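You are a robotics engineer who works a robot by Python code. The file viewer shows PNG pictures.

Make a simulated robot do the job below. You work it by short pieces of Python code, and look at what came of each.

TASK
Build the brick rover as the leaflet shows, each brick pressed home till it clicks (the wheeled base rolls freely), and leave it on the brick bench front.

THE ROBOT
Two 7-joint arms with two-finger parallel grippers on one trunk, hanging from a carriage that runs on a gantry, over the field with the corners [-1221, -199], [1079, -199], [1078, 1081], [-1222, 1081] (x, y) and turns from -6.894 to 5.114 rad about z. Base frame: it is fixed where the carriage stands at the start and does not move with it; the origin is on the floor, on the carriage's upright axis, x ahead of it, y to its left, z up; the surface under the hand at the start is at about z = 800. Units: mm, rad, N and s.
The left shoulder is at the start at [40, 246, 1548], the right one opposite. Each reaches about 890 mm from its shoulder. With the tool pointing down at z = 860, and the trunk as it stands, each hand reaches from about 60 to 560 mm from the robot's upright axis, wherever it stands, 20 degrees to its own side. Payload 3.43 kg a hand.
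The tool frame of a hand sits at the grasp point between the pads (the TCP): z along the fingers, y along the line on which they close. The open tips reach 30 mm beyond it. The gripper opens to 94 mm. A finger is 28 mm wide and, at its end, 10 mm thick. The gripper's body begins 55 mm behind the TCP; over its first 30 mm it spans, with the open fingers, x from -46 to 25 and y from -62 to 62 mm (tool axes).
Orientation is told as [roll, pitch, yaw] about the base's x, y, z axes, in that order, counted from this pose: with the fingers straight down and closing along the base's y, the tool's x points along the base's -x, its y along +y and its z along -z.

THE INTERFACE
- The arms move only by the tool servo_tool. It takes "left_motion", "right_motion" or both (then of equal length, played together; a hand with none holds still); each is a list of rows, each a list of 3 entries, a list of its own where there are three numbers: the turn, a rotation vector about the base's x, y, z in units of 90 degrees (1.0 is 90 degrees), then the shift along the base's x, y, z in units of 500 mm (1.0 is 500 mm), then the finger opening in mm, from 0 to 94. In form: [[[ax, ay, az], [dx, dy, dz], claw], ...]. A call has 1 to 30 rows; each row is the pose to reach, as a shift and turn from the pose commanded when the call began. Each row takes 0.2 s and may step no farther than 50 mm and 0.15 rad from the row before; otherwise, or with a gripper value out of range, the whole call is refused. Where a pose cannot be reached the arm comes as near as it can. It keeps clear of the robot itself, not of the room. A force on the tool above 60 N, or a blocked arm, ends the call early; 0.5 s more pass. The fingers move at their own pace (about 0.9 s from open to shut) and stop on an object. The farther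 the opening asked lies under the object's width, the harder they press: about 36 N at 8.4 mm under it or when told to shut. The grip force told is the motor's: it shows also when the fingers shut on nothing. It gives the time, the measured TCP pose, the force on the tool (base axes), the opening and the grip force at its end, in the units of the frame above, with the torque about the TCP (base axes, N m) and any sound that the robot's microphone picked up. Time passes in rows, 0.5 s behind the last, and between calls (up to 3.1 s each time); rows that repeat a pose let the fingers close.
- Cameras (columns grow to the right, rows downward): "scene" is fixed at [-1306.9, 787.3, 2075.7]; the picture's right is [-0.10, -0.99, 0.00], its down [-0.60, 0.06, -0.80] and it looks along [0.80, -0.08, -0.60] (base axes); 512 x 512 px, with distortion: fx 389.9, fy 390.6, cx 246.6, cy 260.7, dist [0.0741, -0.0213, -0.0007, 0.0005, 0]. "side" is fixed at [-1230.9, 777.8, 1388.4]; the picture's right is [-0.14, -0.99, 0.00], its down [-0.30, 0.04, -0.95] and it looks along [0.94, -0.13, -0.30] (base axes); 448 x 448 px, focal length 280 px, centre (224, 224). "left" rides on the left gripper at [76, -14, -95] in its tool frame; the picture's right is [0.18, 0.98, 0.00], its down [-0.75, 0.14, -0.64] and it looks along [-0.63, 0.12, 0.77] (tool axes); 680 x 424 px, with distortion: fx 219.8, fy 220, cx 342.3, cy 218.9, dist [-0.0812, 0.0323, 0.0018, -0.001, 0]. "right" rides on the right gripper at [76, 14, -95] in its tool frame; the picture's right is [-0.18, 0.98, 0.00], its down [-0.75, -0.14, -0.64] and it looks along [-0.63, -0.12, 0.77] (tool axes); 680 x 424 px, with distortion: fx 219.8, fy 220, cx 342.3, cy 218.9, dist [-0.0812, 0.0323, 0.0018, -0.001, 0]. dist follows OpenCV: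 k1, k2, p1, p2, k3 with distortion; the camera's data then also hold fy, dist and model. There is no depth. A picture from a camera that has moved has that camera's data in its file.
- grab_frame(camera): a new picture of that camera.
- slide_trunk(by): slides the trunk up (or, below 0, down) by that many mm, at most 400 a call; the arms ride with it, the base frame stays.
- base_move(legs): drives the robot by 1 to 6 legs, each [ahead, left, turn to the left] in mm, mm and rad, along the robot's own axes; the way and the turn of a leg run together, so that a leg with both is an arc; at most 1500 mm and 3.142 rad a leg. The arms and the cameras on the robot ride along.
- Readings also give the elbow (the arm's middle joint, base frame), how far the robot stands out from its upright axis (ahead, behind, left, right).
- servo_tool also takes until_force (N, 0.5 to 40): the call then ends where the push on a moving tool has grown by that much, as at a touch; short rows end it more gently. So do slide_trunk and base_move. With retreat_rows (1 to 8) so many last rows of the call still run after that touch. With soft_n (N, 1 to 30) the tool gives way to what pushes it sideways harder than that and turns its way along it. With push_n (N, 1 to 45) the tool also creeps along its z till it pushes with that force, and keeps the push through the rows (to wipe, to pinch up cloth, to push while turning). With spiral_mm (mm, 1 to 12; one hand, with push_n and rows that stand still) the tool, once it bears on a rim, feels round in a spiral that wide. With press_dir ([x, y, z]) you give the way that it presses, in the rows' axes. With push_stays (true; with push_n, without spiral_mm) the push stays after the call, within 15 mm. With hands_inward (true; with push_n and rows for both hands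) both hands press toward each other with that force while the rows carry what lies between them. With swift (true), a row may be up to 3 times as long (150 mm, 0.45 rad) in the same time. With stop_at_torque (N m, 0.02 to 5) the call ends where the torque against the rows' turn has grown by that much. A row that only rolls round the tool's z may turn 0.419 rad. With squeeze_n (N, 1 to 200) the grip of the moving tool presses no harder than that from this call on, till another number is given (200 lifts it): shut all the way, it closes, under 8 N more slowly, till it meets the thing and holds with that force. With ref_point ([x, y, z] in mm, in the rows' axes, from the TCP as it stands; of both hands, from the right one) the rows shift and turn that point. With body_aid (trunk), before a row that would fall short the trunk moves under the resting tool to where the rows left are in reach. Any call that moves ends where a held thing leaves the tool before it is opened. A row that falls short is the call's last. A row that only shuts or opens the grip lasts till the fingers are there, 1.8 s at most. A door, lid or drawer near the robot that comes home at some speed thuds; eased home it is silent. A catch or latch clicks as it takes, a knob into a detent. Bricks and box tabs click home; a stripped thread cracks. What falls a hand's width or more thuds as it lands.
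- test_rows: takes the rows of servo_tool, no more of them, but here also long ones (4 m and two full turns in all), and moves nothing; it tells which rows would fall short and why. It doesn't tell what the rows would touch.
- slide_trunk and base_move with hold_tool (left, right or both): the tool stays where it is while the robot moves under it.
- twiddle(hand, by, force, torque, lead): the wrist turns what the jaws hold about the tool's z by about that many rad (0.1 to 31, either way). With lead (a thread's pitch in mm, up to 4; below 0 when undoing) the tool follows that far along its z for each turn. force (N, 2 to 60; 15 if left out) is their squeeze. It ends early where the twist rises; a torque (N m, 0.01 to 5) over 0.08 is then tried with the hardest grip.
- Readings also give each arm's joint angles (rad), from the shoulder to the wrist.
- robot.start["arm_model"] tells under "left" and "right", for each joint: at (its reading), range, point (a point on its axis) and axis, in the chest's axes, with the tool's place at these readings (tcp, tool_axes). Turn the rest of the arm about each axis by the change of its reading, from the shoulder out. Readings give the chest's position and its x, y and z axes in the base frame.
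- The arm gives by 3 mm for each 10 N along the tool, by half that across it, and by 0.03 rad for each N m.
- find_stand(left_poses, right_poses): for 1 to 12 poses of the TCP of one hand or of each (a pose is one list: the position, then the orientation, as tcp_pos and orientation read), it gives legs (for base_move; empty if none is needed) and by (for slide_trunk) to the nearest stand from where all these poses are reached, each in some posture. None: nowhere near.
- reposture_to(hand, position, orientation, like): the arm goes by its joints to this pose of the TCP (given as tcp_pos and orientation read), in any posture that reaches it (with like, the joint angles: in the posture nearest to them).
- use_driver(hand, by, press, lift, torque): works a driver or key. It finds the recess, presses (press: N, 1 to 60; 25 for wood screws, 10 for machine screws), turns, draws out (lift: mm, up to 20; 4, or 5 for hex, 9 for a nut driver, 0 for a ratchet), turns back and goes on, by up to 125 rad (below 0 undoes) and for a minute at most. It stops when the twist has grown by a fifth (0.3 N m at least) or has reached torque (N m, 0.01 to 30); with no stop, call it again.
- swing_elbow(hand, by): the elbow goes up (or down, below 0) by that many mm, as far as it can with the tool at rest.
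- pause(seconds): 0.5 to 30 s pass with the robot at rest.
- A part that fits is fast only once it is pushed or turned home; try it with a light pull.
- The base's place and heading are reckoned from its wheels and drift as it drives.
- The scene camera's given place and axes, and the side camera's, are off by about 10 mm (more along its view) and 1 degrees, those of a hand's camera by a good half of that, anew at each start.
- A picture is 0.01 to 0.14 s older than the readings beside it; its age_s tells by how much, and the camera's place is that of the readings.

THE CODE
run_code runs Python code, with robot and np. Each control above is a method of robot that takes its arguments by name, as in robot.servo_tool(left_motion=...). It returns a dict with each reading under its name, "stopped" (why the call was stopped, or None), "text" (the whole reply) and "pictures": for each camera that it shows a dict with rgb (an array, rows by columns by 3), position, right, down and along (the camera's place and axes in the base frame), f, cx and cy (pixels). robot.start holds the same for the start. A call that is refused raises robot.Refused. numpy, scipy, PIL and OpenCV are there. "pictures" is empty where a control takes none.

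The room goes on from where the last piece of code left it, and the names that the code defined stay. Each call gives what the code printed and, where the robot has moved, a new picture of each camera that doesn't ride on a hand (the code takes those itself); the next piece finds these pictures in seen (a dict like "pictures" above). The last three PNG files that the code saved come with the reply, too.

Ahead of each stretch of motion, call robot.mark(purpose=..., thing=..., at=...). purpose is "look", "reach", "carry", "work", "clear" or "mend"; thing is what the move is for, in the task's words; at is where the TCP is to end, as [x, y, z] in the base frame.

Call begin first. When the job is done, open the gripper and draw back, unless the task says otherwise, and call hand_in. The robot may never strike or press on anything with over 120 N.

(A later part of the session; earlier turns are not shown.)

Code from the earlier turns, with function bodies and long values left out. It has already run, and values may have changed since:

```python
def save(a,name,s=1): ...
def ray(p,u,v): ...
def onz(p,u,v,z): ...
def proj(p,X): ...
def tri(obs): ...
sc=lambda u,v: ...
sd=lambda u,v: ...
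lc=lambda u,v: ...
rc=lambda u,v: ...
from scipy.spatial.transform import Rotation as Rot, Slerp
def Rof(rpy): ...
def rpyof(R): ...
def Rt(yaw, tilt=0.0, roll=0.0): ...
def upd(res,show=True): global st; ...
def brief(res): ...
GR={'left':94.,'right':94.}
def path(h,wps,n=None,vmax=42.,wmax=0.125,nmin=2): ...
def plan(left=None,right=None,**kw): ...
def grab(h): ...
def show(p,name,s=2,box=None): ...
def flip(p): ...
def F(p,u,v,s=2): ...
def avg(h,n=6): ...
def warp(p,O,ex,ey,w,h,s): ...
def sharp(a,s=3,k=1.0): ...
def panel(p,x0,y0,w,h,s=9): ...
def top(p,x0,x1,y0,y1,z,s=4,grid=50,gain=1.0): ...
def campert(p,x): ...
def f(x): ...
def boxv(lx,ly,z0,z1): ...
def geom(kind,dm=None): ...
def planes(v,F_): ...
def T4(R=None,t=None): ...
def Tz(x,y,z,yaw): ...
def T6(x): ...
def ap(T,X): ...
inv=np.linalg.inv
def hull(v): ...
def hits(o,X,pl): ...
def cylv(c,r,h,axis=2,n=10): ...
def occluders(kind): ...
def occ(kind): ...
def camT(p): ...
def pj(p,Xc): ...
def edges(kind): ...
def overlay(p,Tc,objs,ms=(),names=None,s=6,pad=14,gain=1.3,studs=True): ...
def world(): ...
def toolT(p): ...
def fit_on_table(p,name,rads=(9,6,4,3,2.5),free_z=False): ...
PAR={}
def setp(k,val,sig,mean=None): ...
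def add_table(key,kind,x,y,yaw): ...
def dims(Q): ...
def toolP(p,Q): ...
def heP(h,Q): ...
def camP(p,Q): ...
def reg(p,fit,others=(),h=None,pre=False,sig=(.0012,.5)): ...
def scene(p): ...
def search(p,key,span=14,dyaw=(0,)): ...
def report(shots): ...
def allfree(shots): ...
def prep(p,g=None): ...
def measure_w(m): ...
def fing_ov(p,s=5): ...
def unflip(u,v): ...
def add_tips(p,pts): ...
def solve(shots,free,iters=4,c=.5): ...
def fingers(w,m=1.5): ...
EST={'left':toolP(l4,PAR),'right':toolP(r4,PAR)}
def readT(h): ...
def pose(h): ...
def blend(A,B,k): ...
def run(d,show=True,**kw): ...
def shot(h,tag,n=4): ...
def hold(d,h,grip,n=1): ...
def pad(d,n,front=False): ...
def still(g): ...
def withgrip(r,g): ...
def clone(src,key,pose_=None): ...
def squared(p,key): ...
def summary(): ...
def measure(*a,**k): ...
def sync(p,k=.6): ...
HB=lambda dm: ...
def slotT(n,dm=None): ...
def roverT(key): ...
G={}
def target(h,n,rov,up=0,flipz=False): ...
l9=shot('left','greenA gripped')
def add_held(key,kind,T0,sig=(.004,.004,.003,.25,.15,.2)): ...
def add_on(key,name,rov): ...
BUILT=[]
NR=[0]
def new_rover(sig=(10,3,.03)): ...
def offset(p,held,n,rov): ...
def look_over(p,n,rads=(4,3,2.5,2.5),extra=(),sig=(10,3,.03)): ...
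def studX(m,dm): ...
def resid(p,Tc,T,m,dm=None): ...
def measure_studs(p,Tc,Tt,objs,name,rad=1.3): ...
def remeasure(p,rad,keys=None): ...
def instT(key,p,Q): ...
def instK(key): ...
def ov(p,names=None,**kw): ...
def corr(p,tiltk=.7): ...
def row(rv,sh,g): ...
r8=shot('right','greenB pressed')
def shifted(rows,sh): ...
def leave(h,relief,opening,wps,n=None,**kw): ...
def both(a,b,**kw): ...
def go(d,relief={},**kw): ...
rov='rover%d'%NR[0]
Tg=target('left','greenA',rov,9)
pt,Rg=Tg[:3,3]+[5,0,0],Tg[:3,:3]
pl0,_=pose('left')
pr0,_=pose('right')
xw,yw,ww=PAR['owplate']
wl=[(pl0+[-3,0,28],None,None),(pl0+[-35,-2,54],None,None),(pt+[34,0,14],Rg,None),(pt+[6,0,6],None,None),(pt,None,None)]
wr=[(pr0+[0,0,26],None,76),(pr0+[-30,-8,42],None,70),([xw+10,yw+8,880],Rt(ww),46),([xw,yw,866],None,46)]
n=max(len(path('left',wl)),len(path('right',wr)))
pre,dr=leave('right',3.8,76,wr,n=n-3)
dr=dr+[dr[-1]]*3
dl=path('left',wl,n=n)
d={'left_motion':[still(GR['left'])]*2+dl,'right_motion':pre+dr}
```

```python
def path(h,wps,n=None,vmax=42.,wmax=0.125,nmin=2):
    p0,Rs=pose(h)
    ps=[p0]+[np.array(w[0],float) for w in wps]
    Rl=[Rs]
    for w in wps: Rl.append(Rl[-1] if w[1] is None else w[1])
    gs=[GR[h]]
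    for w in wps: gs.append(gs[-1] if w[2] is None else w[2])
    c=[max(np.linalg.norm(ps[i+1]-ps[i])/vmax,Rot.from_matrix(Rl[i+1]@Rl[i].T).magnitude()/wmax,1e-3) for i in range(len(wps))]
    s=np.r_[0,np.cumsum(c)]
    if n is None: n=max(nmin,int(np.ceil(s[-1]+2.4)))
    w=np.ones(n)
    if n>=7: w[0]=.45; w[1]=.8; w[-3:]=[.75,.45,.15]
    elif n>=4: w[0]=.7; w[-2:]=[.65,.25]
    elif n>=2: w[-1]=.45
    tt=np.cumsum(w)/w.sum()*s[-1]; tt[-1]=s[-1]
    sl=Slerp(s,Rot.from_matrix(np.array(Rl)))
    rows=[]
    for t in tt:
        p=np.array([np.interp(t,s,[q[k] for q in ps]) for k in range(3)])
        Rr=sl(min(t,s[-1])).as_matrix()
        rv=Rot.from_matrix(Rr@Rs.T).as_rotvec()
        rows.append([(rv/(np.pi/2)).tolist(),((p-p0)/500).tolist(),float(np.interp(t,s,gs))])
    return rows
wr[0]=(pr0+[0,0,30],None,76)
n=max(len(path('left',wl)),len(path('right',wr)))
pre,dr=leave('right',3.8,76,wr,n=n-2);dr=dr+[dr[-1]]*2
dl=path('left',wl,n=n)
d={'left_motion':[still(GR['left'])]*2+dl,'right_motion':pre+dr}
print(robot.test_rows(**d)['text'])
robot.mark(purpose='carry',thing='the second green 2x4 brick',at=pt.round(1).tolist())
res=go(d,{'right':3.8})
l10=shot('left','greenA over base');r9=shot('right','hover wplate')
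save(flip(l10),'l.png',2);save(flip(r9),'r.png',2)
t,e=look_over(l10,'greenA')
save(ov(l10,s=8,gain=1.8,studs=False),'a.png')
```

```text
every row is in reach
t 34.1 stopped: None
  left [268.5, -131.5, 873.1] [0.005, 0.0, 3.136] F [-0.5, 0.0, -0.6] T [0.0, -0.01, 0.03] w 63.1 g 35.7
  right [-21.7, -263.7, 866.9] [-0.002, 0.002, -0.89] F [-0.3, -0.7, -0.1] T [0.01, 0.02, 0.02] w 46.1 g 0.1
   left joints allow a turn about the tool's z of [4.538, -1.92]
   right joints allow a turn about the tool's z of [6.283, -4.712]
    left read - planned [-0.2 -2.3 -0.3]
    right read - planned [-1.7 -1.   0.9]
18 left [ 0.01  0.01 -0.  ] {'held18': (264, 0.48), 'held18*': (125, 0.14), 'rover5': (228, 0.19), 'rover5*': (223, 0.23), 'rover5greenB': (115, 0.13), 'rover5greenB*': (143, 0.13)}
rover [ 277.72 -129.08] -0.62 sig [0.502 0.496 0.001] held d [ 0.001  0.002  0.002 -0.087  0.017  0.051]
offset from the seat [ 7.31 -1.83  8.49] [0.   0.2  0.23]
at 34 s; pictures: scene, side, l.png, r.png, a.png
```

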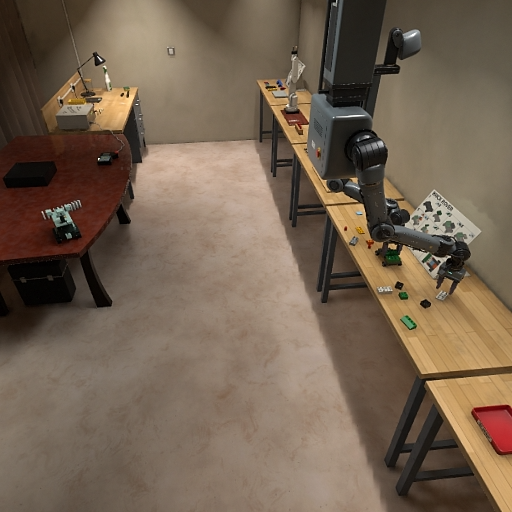

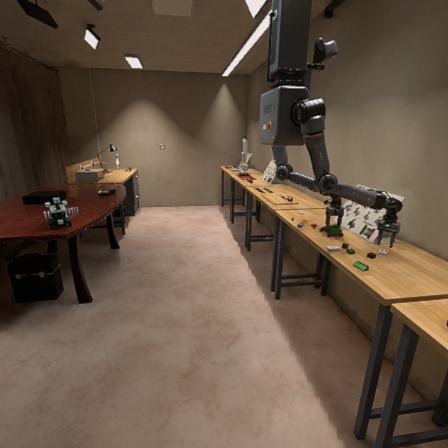

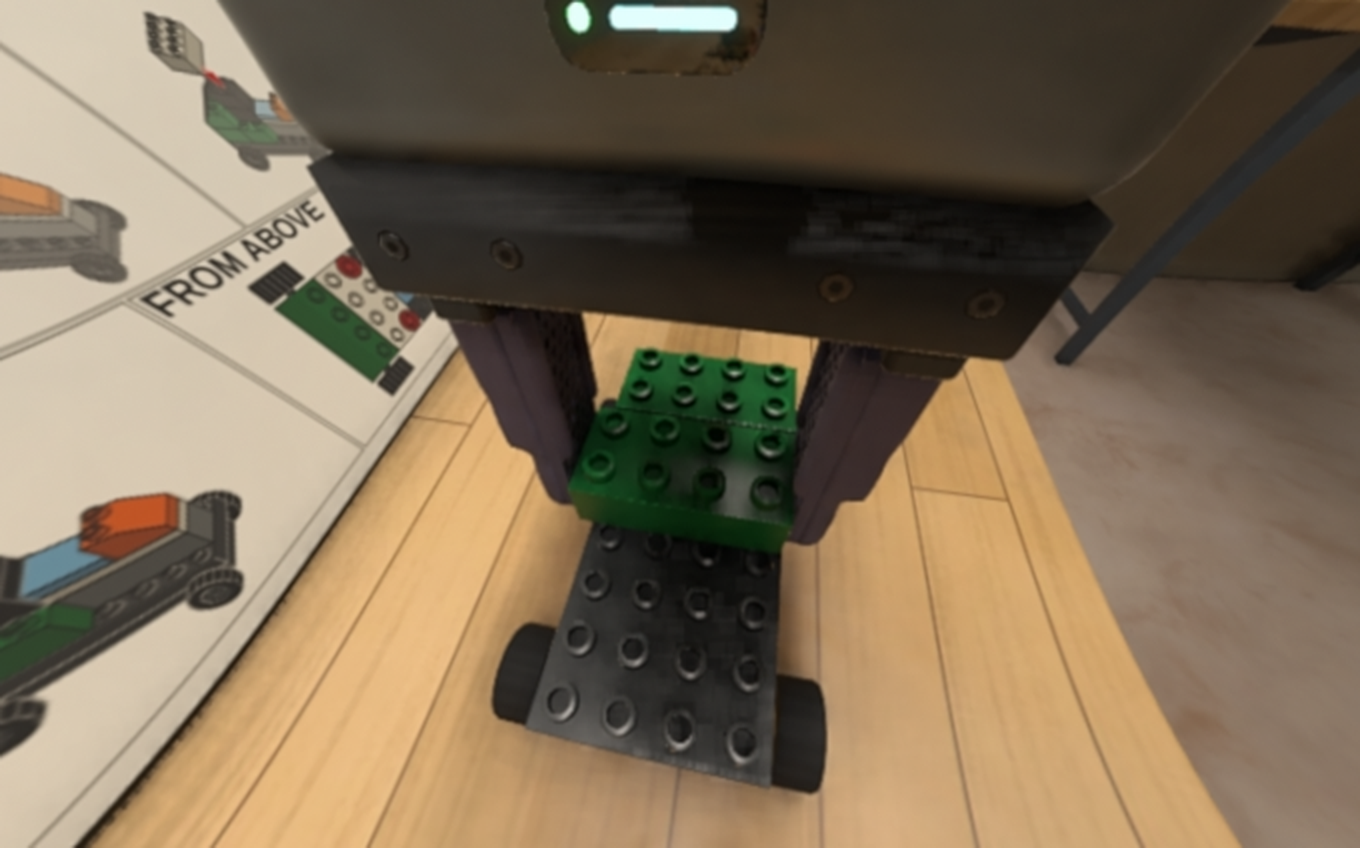

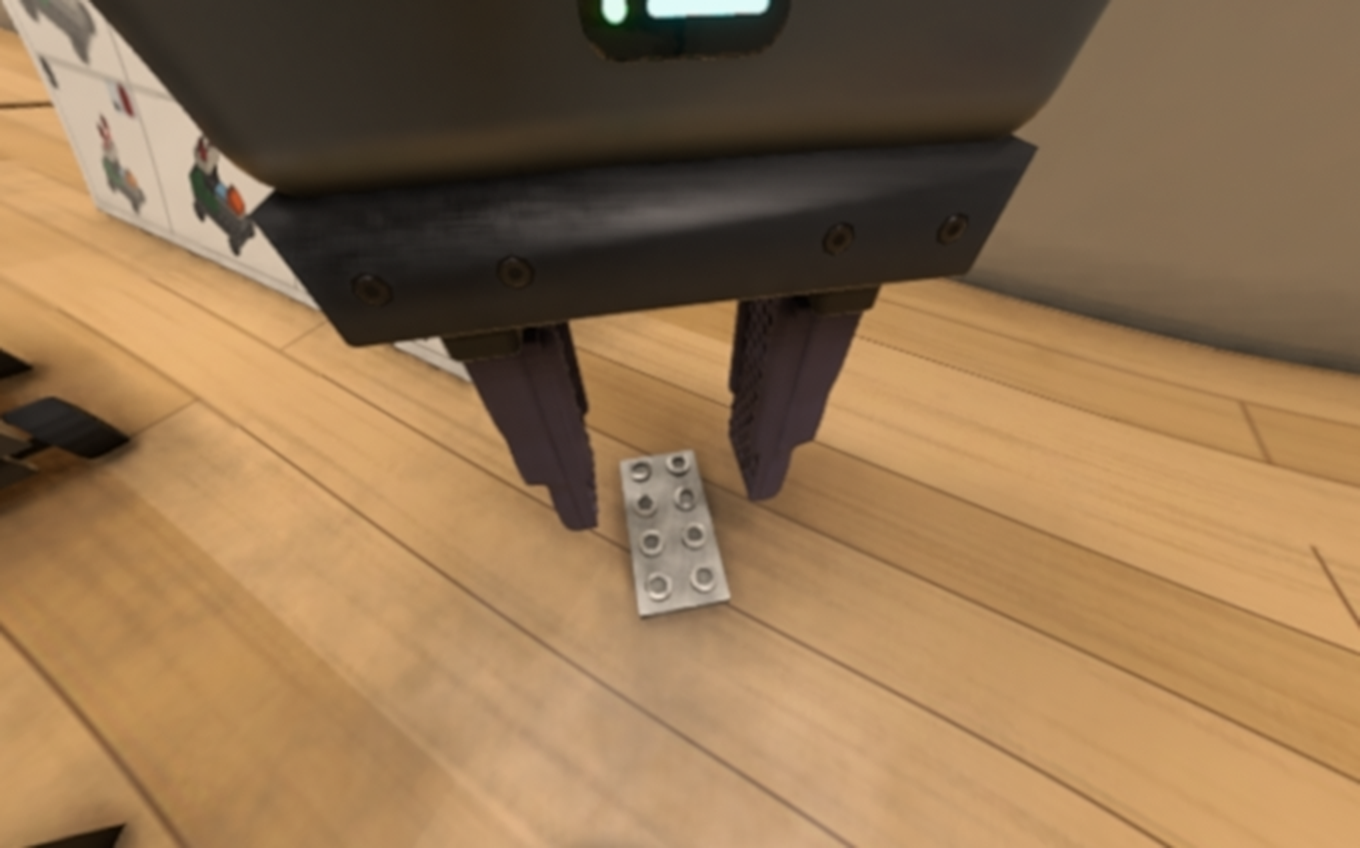

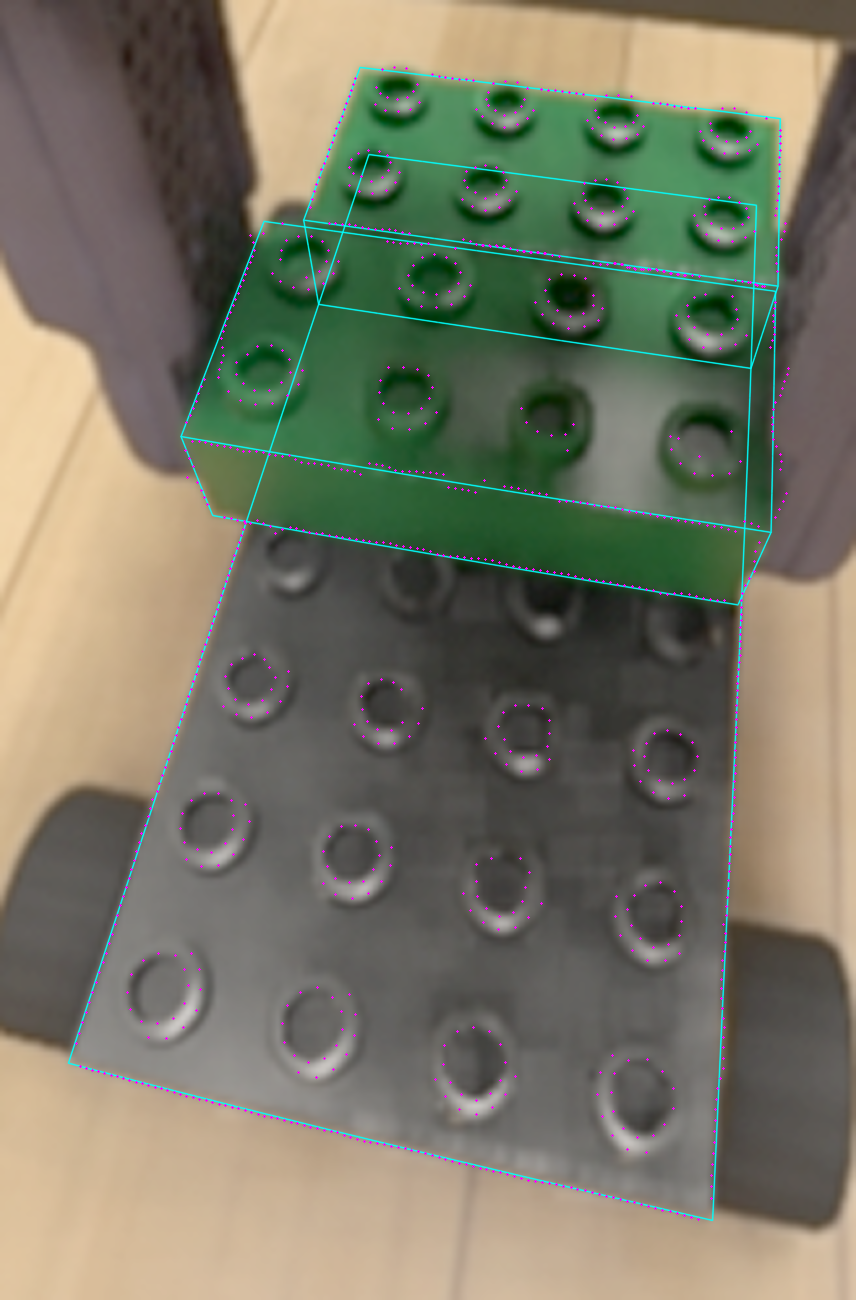

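```python
def touch(p,thing,bias=(0,0),force=5,floor=5.8):
    h=p['h'];sync(p,1);rv,sh,gap=corr(p);sh=sh+np.r_[bias,0];lat=np.linalg.norm(sh[:2]);g=GR[h]
    rows=[];z0=max(gap-floor,0)
    k=int(np.ceil(max(lat/4.5,z0/4.5)))
    for i in range(1,k+1):
        f_=1-(1-i/k)**1.3;rows.append(row(rv*f_,sh*f_-[0,0,z0*i/k],g))
    for z in np.arange(z0+1.0,gap+2.6,1.6):rows.append(row(rv,sh-[0,0,z],g))
    robot.mark(purpose='work',thing=thing,at=(pose(h)[0]+sh-[0,0,gap]).round(1).tolist())
    res=run({h+'_motion':rows},until_force=force)
    q=shot(h,p['name']+' touch');t,e=look_over(q,p['name']);return q,t,e
l11,t,e=touch(l10,'the second green 2x4 brick')
save(ov(l11,s=8,gain=1.8,studs=False),'a.png')
```

```text
t 36.0 stopped: stopped in row 7 (left hand): the force on the tool changed by as much as was asked; the commanded pose now lies on the row's line, as far along as the tool got
  left [261.6, -127.6, 867.7] [0.005, 0.0, 3.136] F [0.1, -0.5, 0.4] T [-0.03, 0.02, -0.05] w 63.1 g 35.5
  right [-21.7, -263.9, 867.0] [-0.003, 0.0, -0.89] F [0.8, -0.3, 0.1] T [-0.02, 0.03, 0.0] w 46.1 g 0.2
   left joints allow a turn about the tool's z of [4.538, -1.745]
   stopped in row 7 (left hand) the force on the tool changed by as much as was asked; the commanded pose now lies on the row's line, as far along as the tool got
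    left read - planned [0.1 1.2 4.9]
19 left [-0.    0.03 -0.07] {'held19': (252, 0.41), 'held19*': (129, 0.16), 'rover6': (260, 0.21), 'rover6*': (289, 0.22), 'rover6greenB': (67, 0.05), 'rover6greenB*': (140, 0.15)}
rover [ 277.96 -127.88] -0.51 sig [0.501 0.495 0.001] held d [ 0.     0.     0.001 -0.032 -0.009  0.021]
offset from the seat [0.   0.02 3.29] [-0.14  0.1   0.06]
at 37 s; pictures: scene, side, a.png
```

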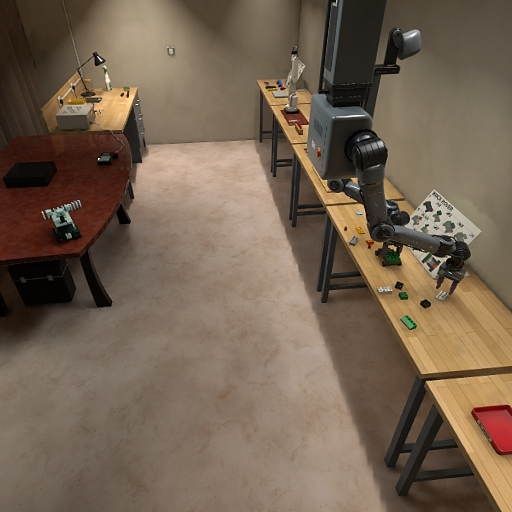

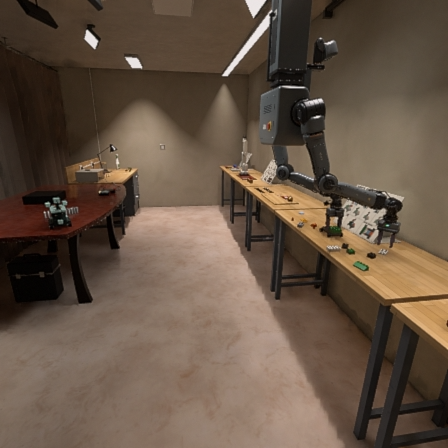

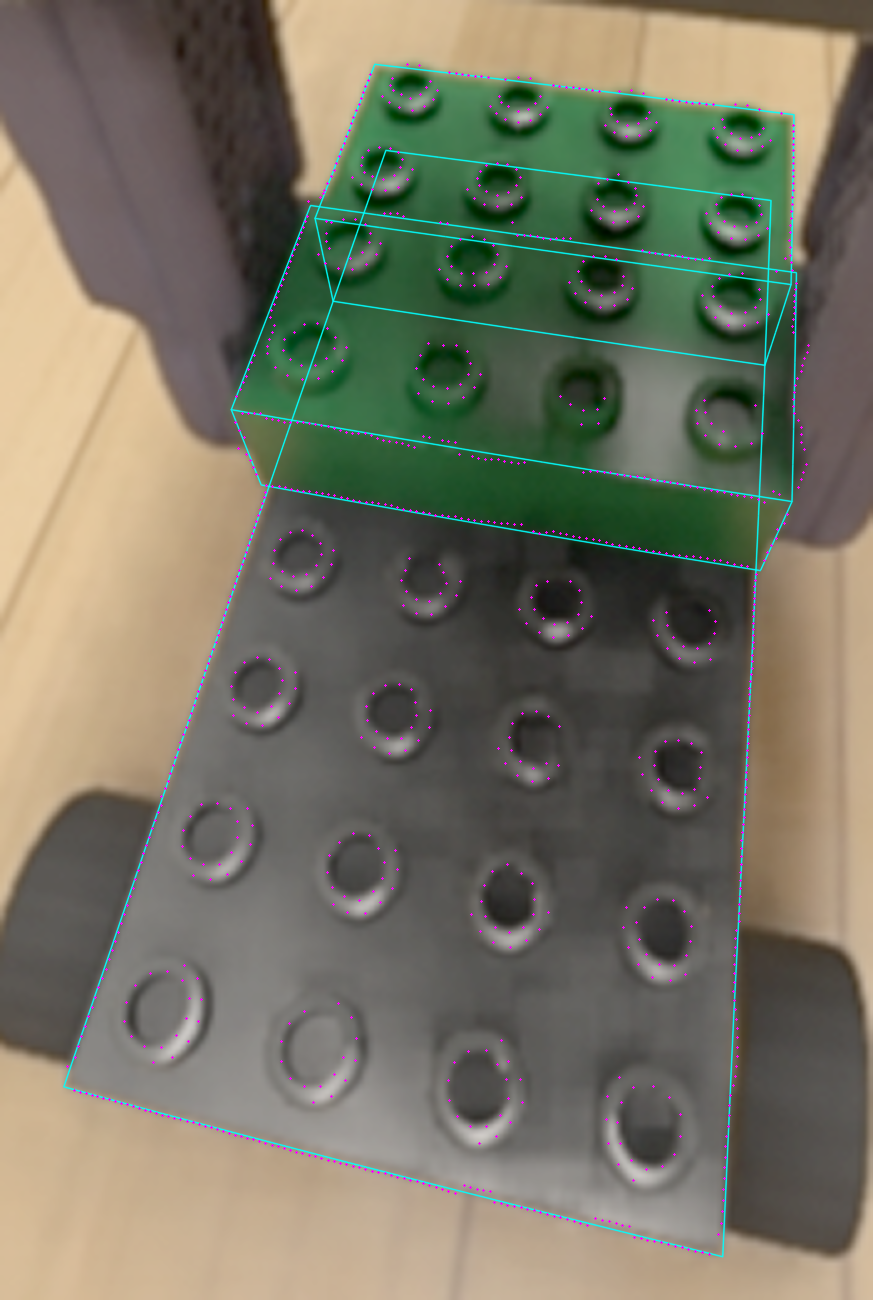

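```python
def press(p,f=25,n=5,sh=(0,0,0)):
    h=p['h'];rows=[row([0,0,0],np.array(sh)*min(1,(i+1)/3),GR[h]) for i in range(n)]
    res=run({h+'_motion':rows},push_n=f)
    q=shot(h,p['name']+' pressed');t,e=look_over(q,p['name']);return q,res
l12,res=press(l11)
save(ov(l12,s=8,gain=1.8,studs=False),'a.png')
reg(r9,['wplate'])
for rad in(4,3,2.5,2.5):remeasure(r9,rad);solve([r9],['s%d'%r9['id'],'owplate'],2)
report([r9]);print(PAR['owplate'],np.degrees(PAR['owplate'][2]),toolP(r9,PAR)[:3,3])
save(ov(r9,s=8),'b.png')
```

```text
t 37.9 stopped: None
  left [259.2, -129.3, 865.3] [0.003, -0.002, 3.136] F [-0.4, 5.8, 26.3] T [0.14, 0.09, 0.13] w 63.1 g 35.9
  right [-21.9, -263.7, 866.6] [-0.003, 0.002, -0.89] F [0.0, 0.7, 0.9] T [0.01, 0.0, 0.0] w 46.1 g 0.0
   left_mean force [-0.22, 4.24, 18.31]
   right_mean force [-0.13, -0.09, -0.08]
   left joints allow a turn about the tool's z of [4.538, -1.571]
   heard click
    left read - planned [-2.4 -1.7 -2.4]
20 left [ 0.01 -0.01  0.49] {'held20': (253, 0.47), 'held20*': (131, 0.14), 'rover7': (263, 0.16), 'rover7*': (295, 0.2), 'rover7greenB': (107, 0.11), 'rover7greenB*': (138, 0.14)}
rover [ 275.68 -128.31] -0.53 sig [0.501 0.495 0.001] held d [ 0.    -0.     0.002  0.004  0.025  0.025]
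offset from the seat [ 0.01 -0.01 -0.01] [0.02 0.14 0.08]
21 right [-0.    0.   -0.12] {'wplate': (127, 0.08), 'wplate*': (144, 0.21)}
[ -21.99157532 -262.33548092   -0.88670111] -50.804231138039185 [ -21.5802634  -263.1204287   866.60003448]
at 38 s; pictures: scene, side, a.png, b.png
```

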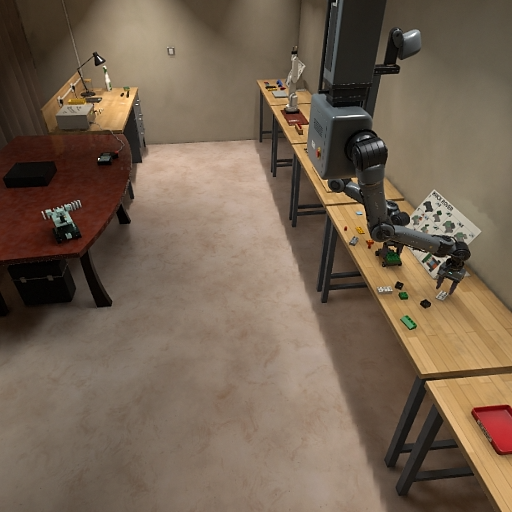

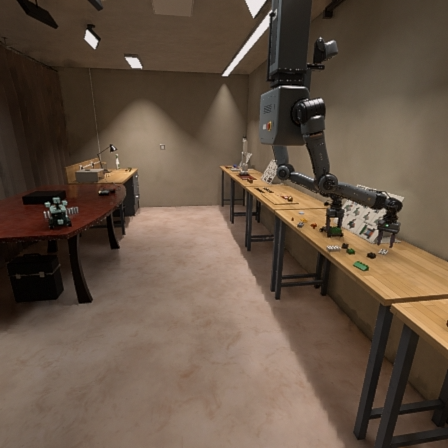

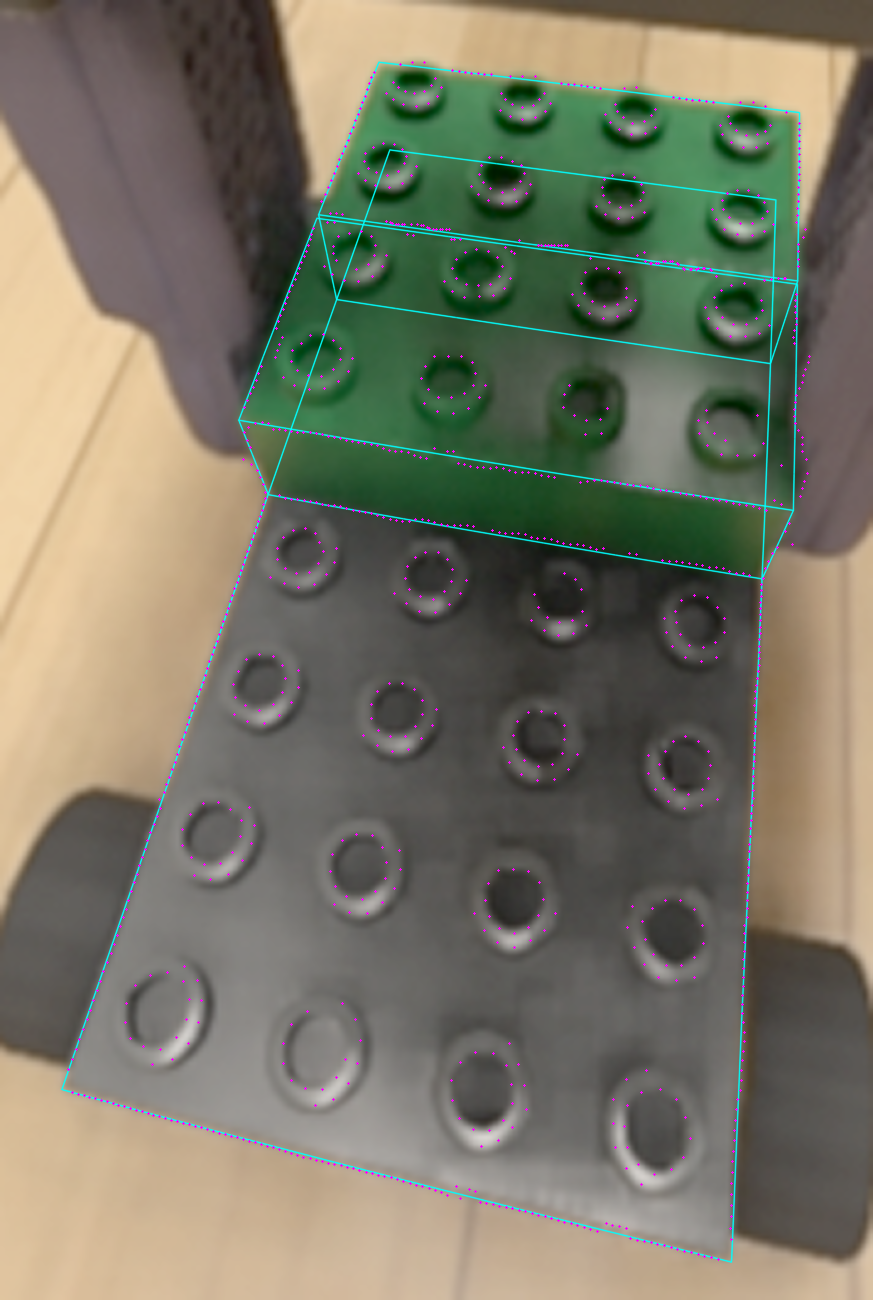

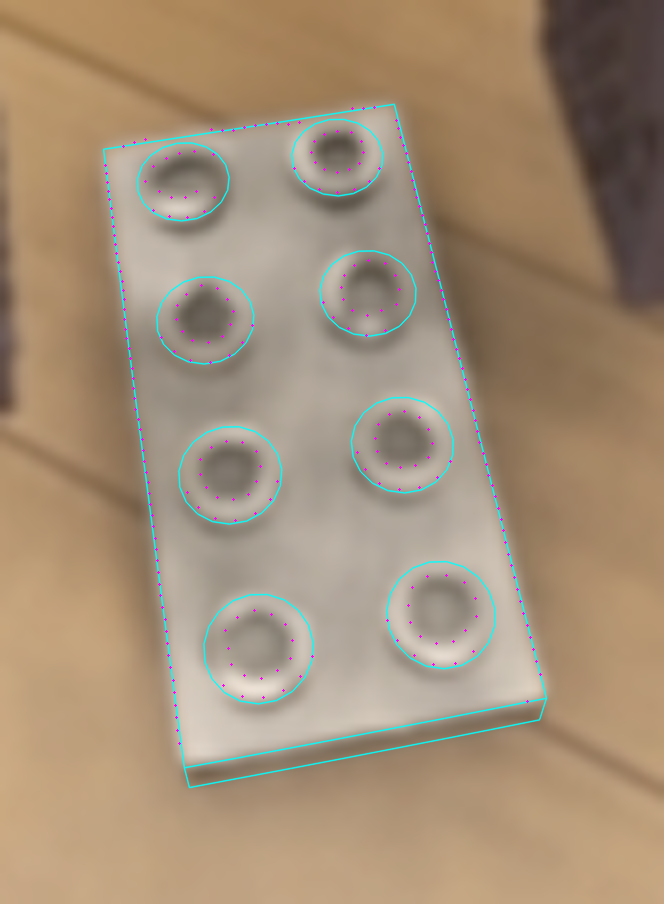

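```python
BUILT.append('greenA')
EST['left']=blend(readT('left'),toolP(l12,PAR),.7);sync(r9,1)
KZ=2.6
rel=round(24.8/KZ,1)
pl0,_=pose('left');xg,yg,wg=PAR['ogrey'];xw,yw,ww=PAR['owplate']
wl=[(pl0+[0,0,30],None,76),(pl0+[30,16,38],None,72),([xg-8,yg-6,876],Rt(wg-np.pi),50),([xg,yg,860],None,50),([xg,yg,834],None,50)]
pre,dl=leave('left',rel,76,wl,vmax=36)
dl=pre+dl;dl=dl+[withgrip(dl[-1],15)]
dr=path('right',[([xw,yw,850],Rt(ww),44),([xw,yw,829.6],None,44)],n=len(dl)-5)
dr=[still(GR['right'])]*2+dr+[dr[-1]]*2+[withgrip(dr[-1],15)]
d={'left_motion':dl,'right_motion':dr}
print(len(dl),len(dr),robot.test_rows(**d)['text'])
robot.mark(purpose='reach',thing='the grey 2x4 brick and the white plate',at=[round(xg,1),round(yg,1),834])
res=go(d,{'left':rel})
l13=shot('left','grey gripped');r10=shot('right','wplate gripped')
save(flip(l13),'l.png',2);save(flip(r10),'r.png',2)
def gripped(p,n,others=()):
    h=p['h'];clone(n,n+'_g');reg(p,[n+'_g']+list(others));q=squared(p,n+'_g')
    for rad in(4,3,2.5,2.5):remeasure(p,rad);solve([p],['s%d'%p['id'],'o'+n+'_g'],2)
    report([p]);G[h]=inv(toolP(p,PAR))@instT(n+'_g',p,PAR);sync(p,.6)
    print(n,'in the tool',G[h][:3,3].round(2),'moved by',(PAR['o'+n+'_g']-PAR['o'+n]).round(3),q().round(1))
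gripped(l13,'grey');gripped(r10,'wplate')
a=ov(l13,s=6);b=ov(r10,s=6);hh=min(len(a),len(b));save(np.hstack([a[:hh],b[:hh]]),'a.png')
```

```text
14 14 every row is in reach
t 42.3 stopped: None
  left [459.2, -7.8, 834.3] [0.002, 0.003, 2.481] F [0.4, -0.4, -0.2] T [-0.02, 0.03, -0.04] w 30.7 g 36.2
  right [-21.1, -262.1, 829.8] [0.0, 0.002, -0.887] F [-0.3, 0.2, 0.0] T [0.02, -0.04, 0.03] w 30.6 g 36.1
   left joints allow a turn about the tool's z of [3.665, -3.142]
   right joints allow a turn about the tool's z of [6.283, -4.712]
    left read - planned [ 3.2 -0.3  0.3]
    right read - planned [0.9 0.2 0.2]
22 left [-0.    0.    0.16] {'grey_g': (154, 0.25), 'grey_g*': (145, 0.18)}
grey in the tool [-2.880e+00  2.000e-02  3.579e+01] moved by [ 0.517  1.732 -0.003] [0.1 0.4]
23 right [-0.   -0.    0.35] {'wplate_g': (148, 0.09), 'wplate_g*': (138, 0.21)}
wplate in the tool [-2.500e-01  3.000e-02  3.155e+01] moved by [ 1.308e+00  6.960e-01 -1.000e-03] [ 0.1 -0. ]
at 42 s; pictures: scene, side, l.png, r.png, a.png
```

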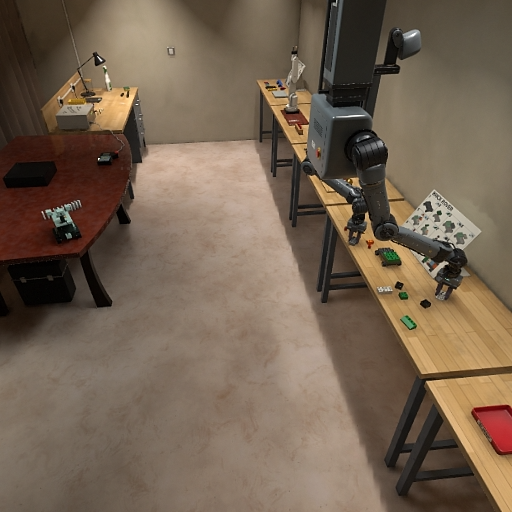

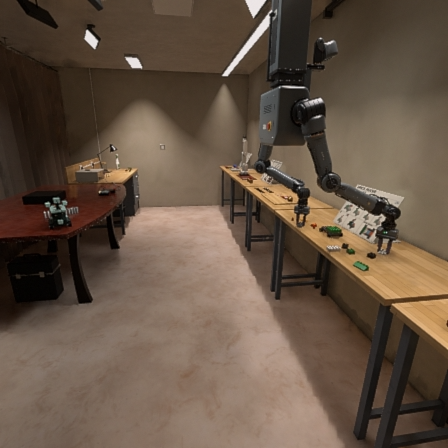

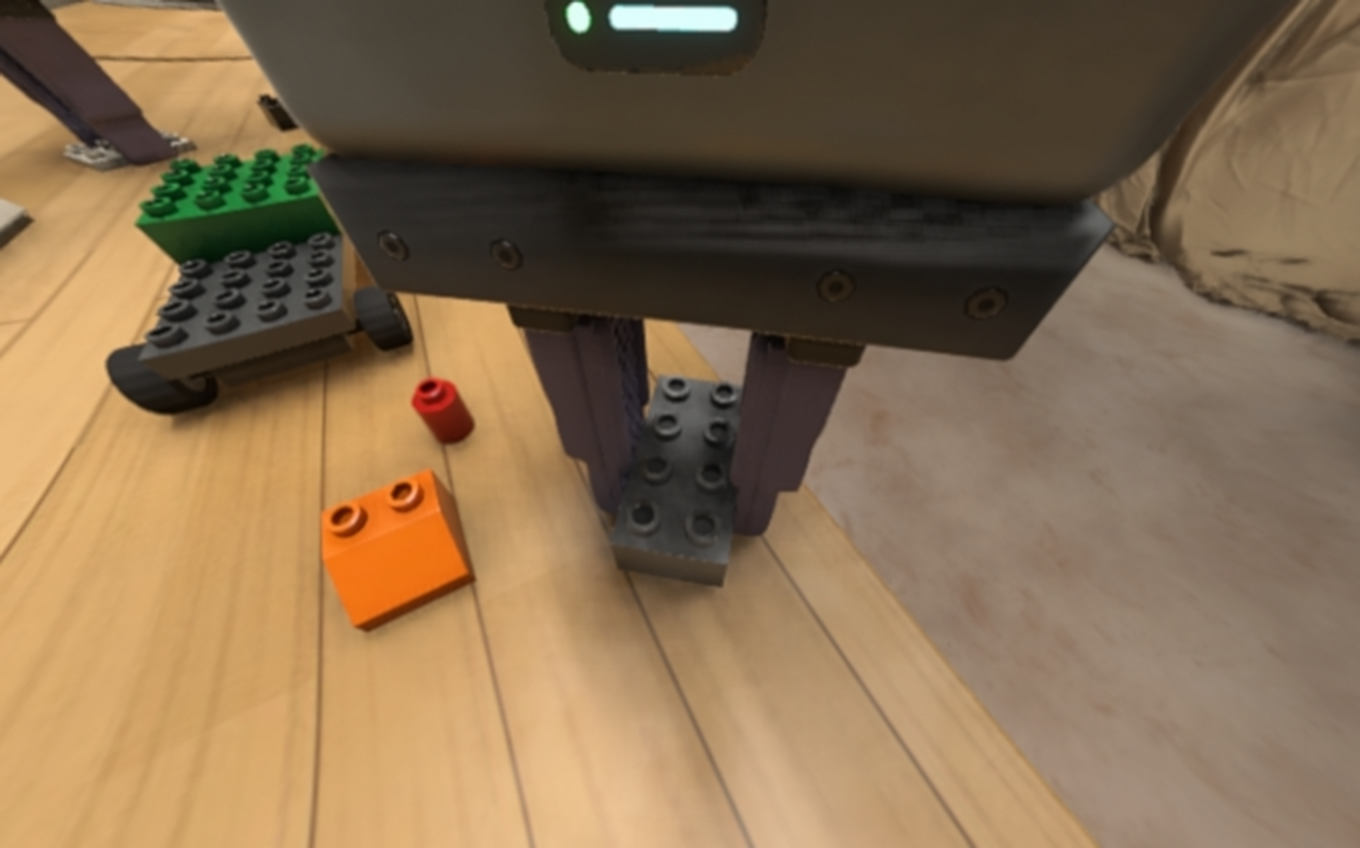

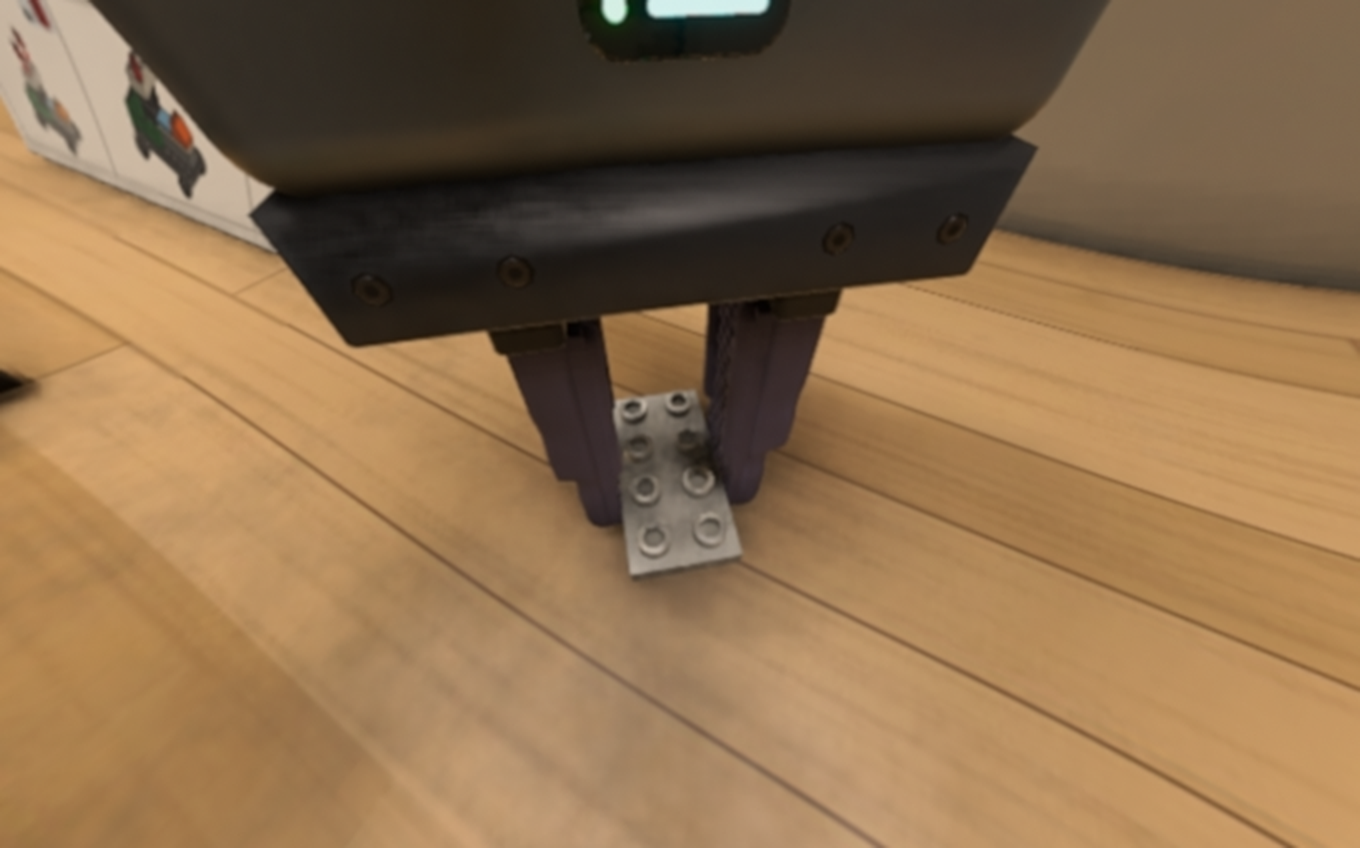

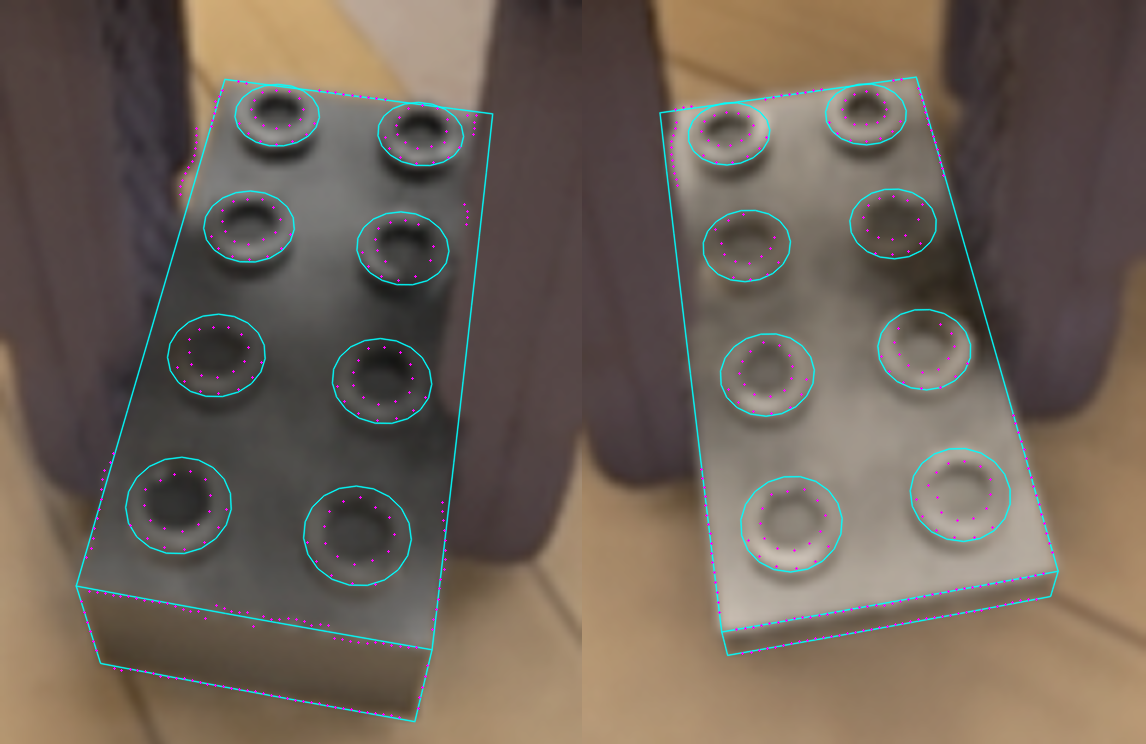

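```python
_fingers=fingers
def fingers(w,m=1.5): return _fingers(w-3.0,m)
def rover_from(p):
    """start the next rover estimate from this picture's"""
    PAR['orover%d'%NR[0]][:]=PAR['o'+p['rov']]
rover_from(l11)
Tg=target('left','grey','rover%d'%NR[0],9);pt,Rg=Tg[:3,3]+[5,0,0],Tg[:3,:3];print(pt,np.degrees(rpyof(Rg)))
pl0,_=pose('left')
d=plan(left=[(pl0+[-2,-2,28],None,None),(pl0+[-24,-22,52],None,None),(pt+[22,12,12],Rg,None),(pt+[4,1,5],None,None),(pt,None,None)],vmax=36)
print(len(d['left_motion']),robot.test_rows(**d)['text'])
robot.mark(purpose='carry',thing='the grey 2x4 brick',at=pt.round(1).tolist())
res=run(d)
l14=shot('left','grey over base');t,e=look_over(l14,'grey')
save(ov(l14,s=8,gain=1.8,studs=False),'a.png')
```

```text
[ 317.68380969 -128.10236496  874.60142452] [9.01133116e-02 2.43496234e-01 1.79570278e+02]
11 every row is in reach
t 44.8 stopped: None
  left [318.4, -126.9, 873.1] [0.002, 0.01, 3.127] F [0.2, -0.4, 0.1] T [-0.01, 0.01, 0.04] w 30.7 g 36.1
  right [-21.3, -262.2, 829.8] [-0.003, 0.0, -0.89] F [0.1, 0.1, 0.4] T [0.01, -0.01, -0.02] w 30.6 g 36.0
   left joints allow a turn about the tool's z of [4.538, -2.618]
    left read - planned [ 0.7  1.2 -1.5]
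24 left [-0.   -0.01 -0.3 ] {'held24': (142, 0.12), 'held24*': (130, 0.21), 'rover8': (60, 0.24), 'rover8*': (7, 0.26), 'rover8greenA': (4, 0.08), 'rover8greenA*': (34, 0.21)}
rover [ 280.03 -128.13] -0.37 sig [0.527 0.511 0.003] held d [ 0.001 -0.    -0.    -0.065  0.051  0.032]
offset from the seat [3.63 1.26 7.55] [ 0.03 -0.26 -0.53]
at 45 s; pictures: scene, side, a.png
```

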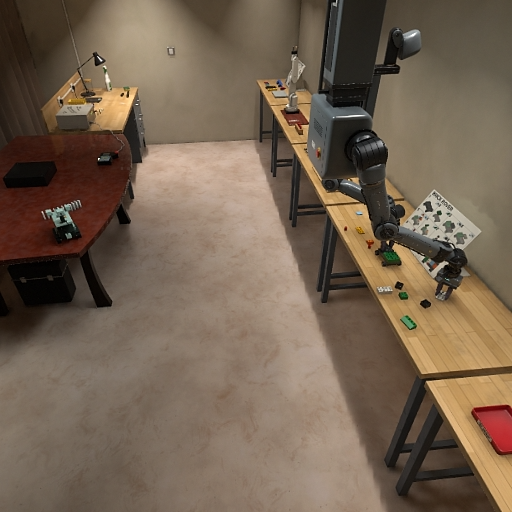

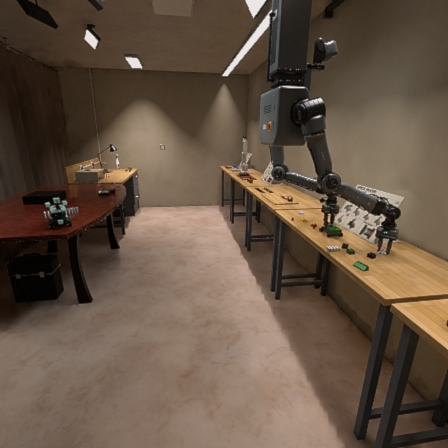

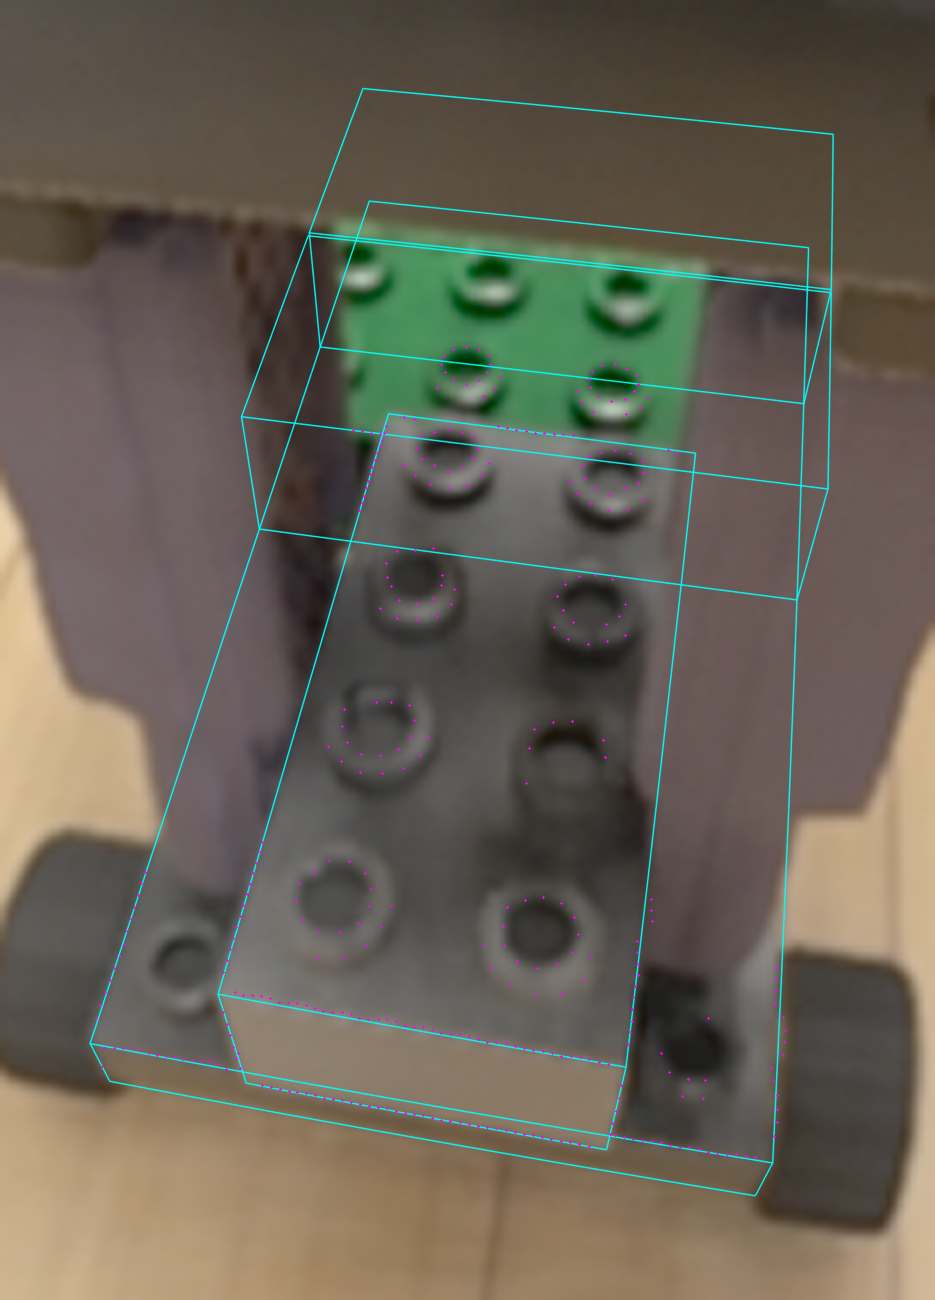

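```python
l15,t,e=touch(l14,'the grey 2x4 brick')
save(ov(l15,s=8,gain=1.8,studs=False),'a.png')
```

```text
t 46.5 stopped: stopped in row 6 (left hand): the force on the tool changed by as much as was asked; the commanded pose now lies on the row's line, as far along as the tool got
  left [314.5, -128.0, 868.8] [0.001, 0.001, -3.139] F [-0.3, 0.0, 1.0] T [0.0, -0.04, -0.01] w 30.7 g 35.6
  right [-21.2, -262.3, 829.8] [-0.002, 0.002, -0.888] F [-1.1, 0.2, -0.4] T [-0.03, 0.0, -0.01] w 30.6 g 36.6
   left joints allow a turn about the tool's z of [4.538, -2.443]
   stopped in row 6 (left hand) the force on the tool changed by as much as was asked; the commanded pose now lies on the row's line, as far along as the tool got
    left read - planned [-0.3  0.3  4.8]
25 left [ 0.    0.02 -0.3 ] {'held25': (142, 0.16), 'held25*': (121, 0.21), 'rover9': (108, 0.66), 'rover9*': (8, 0.53), 'rover9greenA': (3, 0.08), 'rover9greenA*': (37, 0.11)}
rover [ 278.79 -127.59] -0.02 sig [0.527 0.507 0.003] held d [ 0.002  0.    -0.    -0.105  0.055 -0.002]
offset from the seat [0.47 0.04 3.81] [0.15 0.28 0.1 ]
at 47 s; pictures: scene, side, a.png
```

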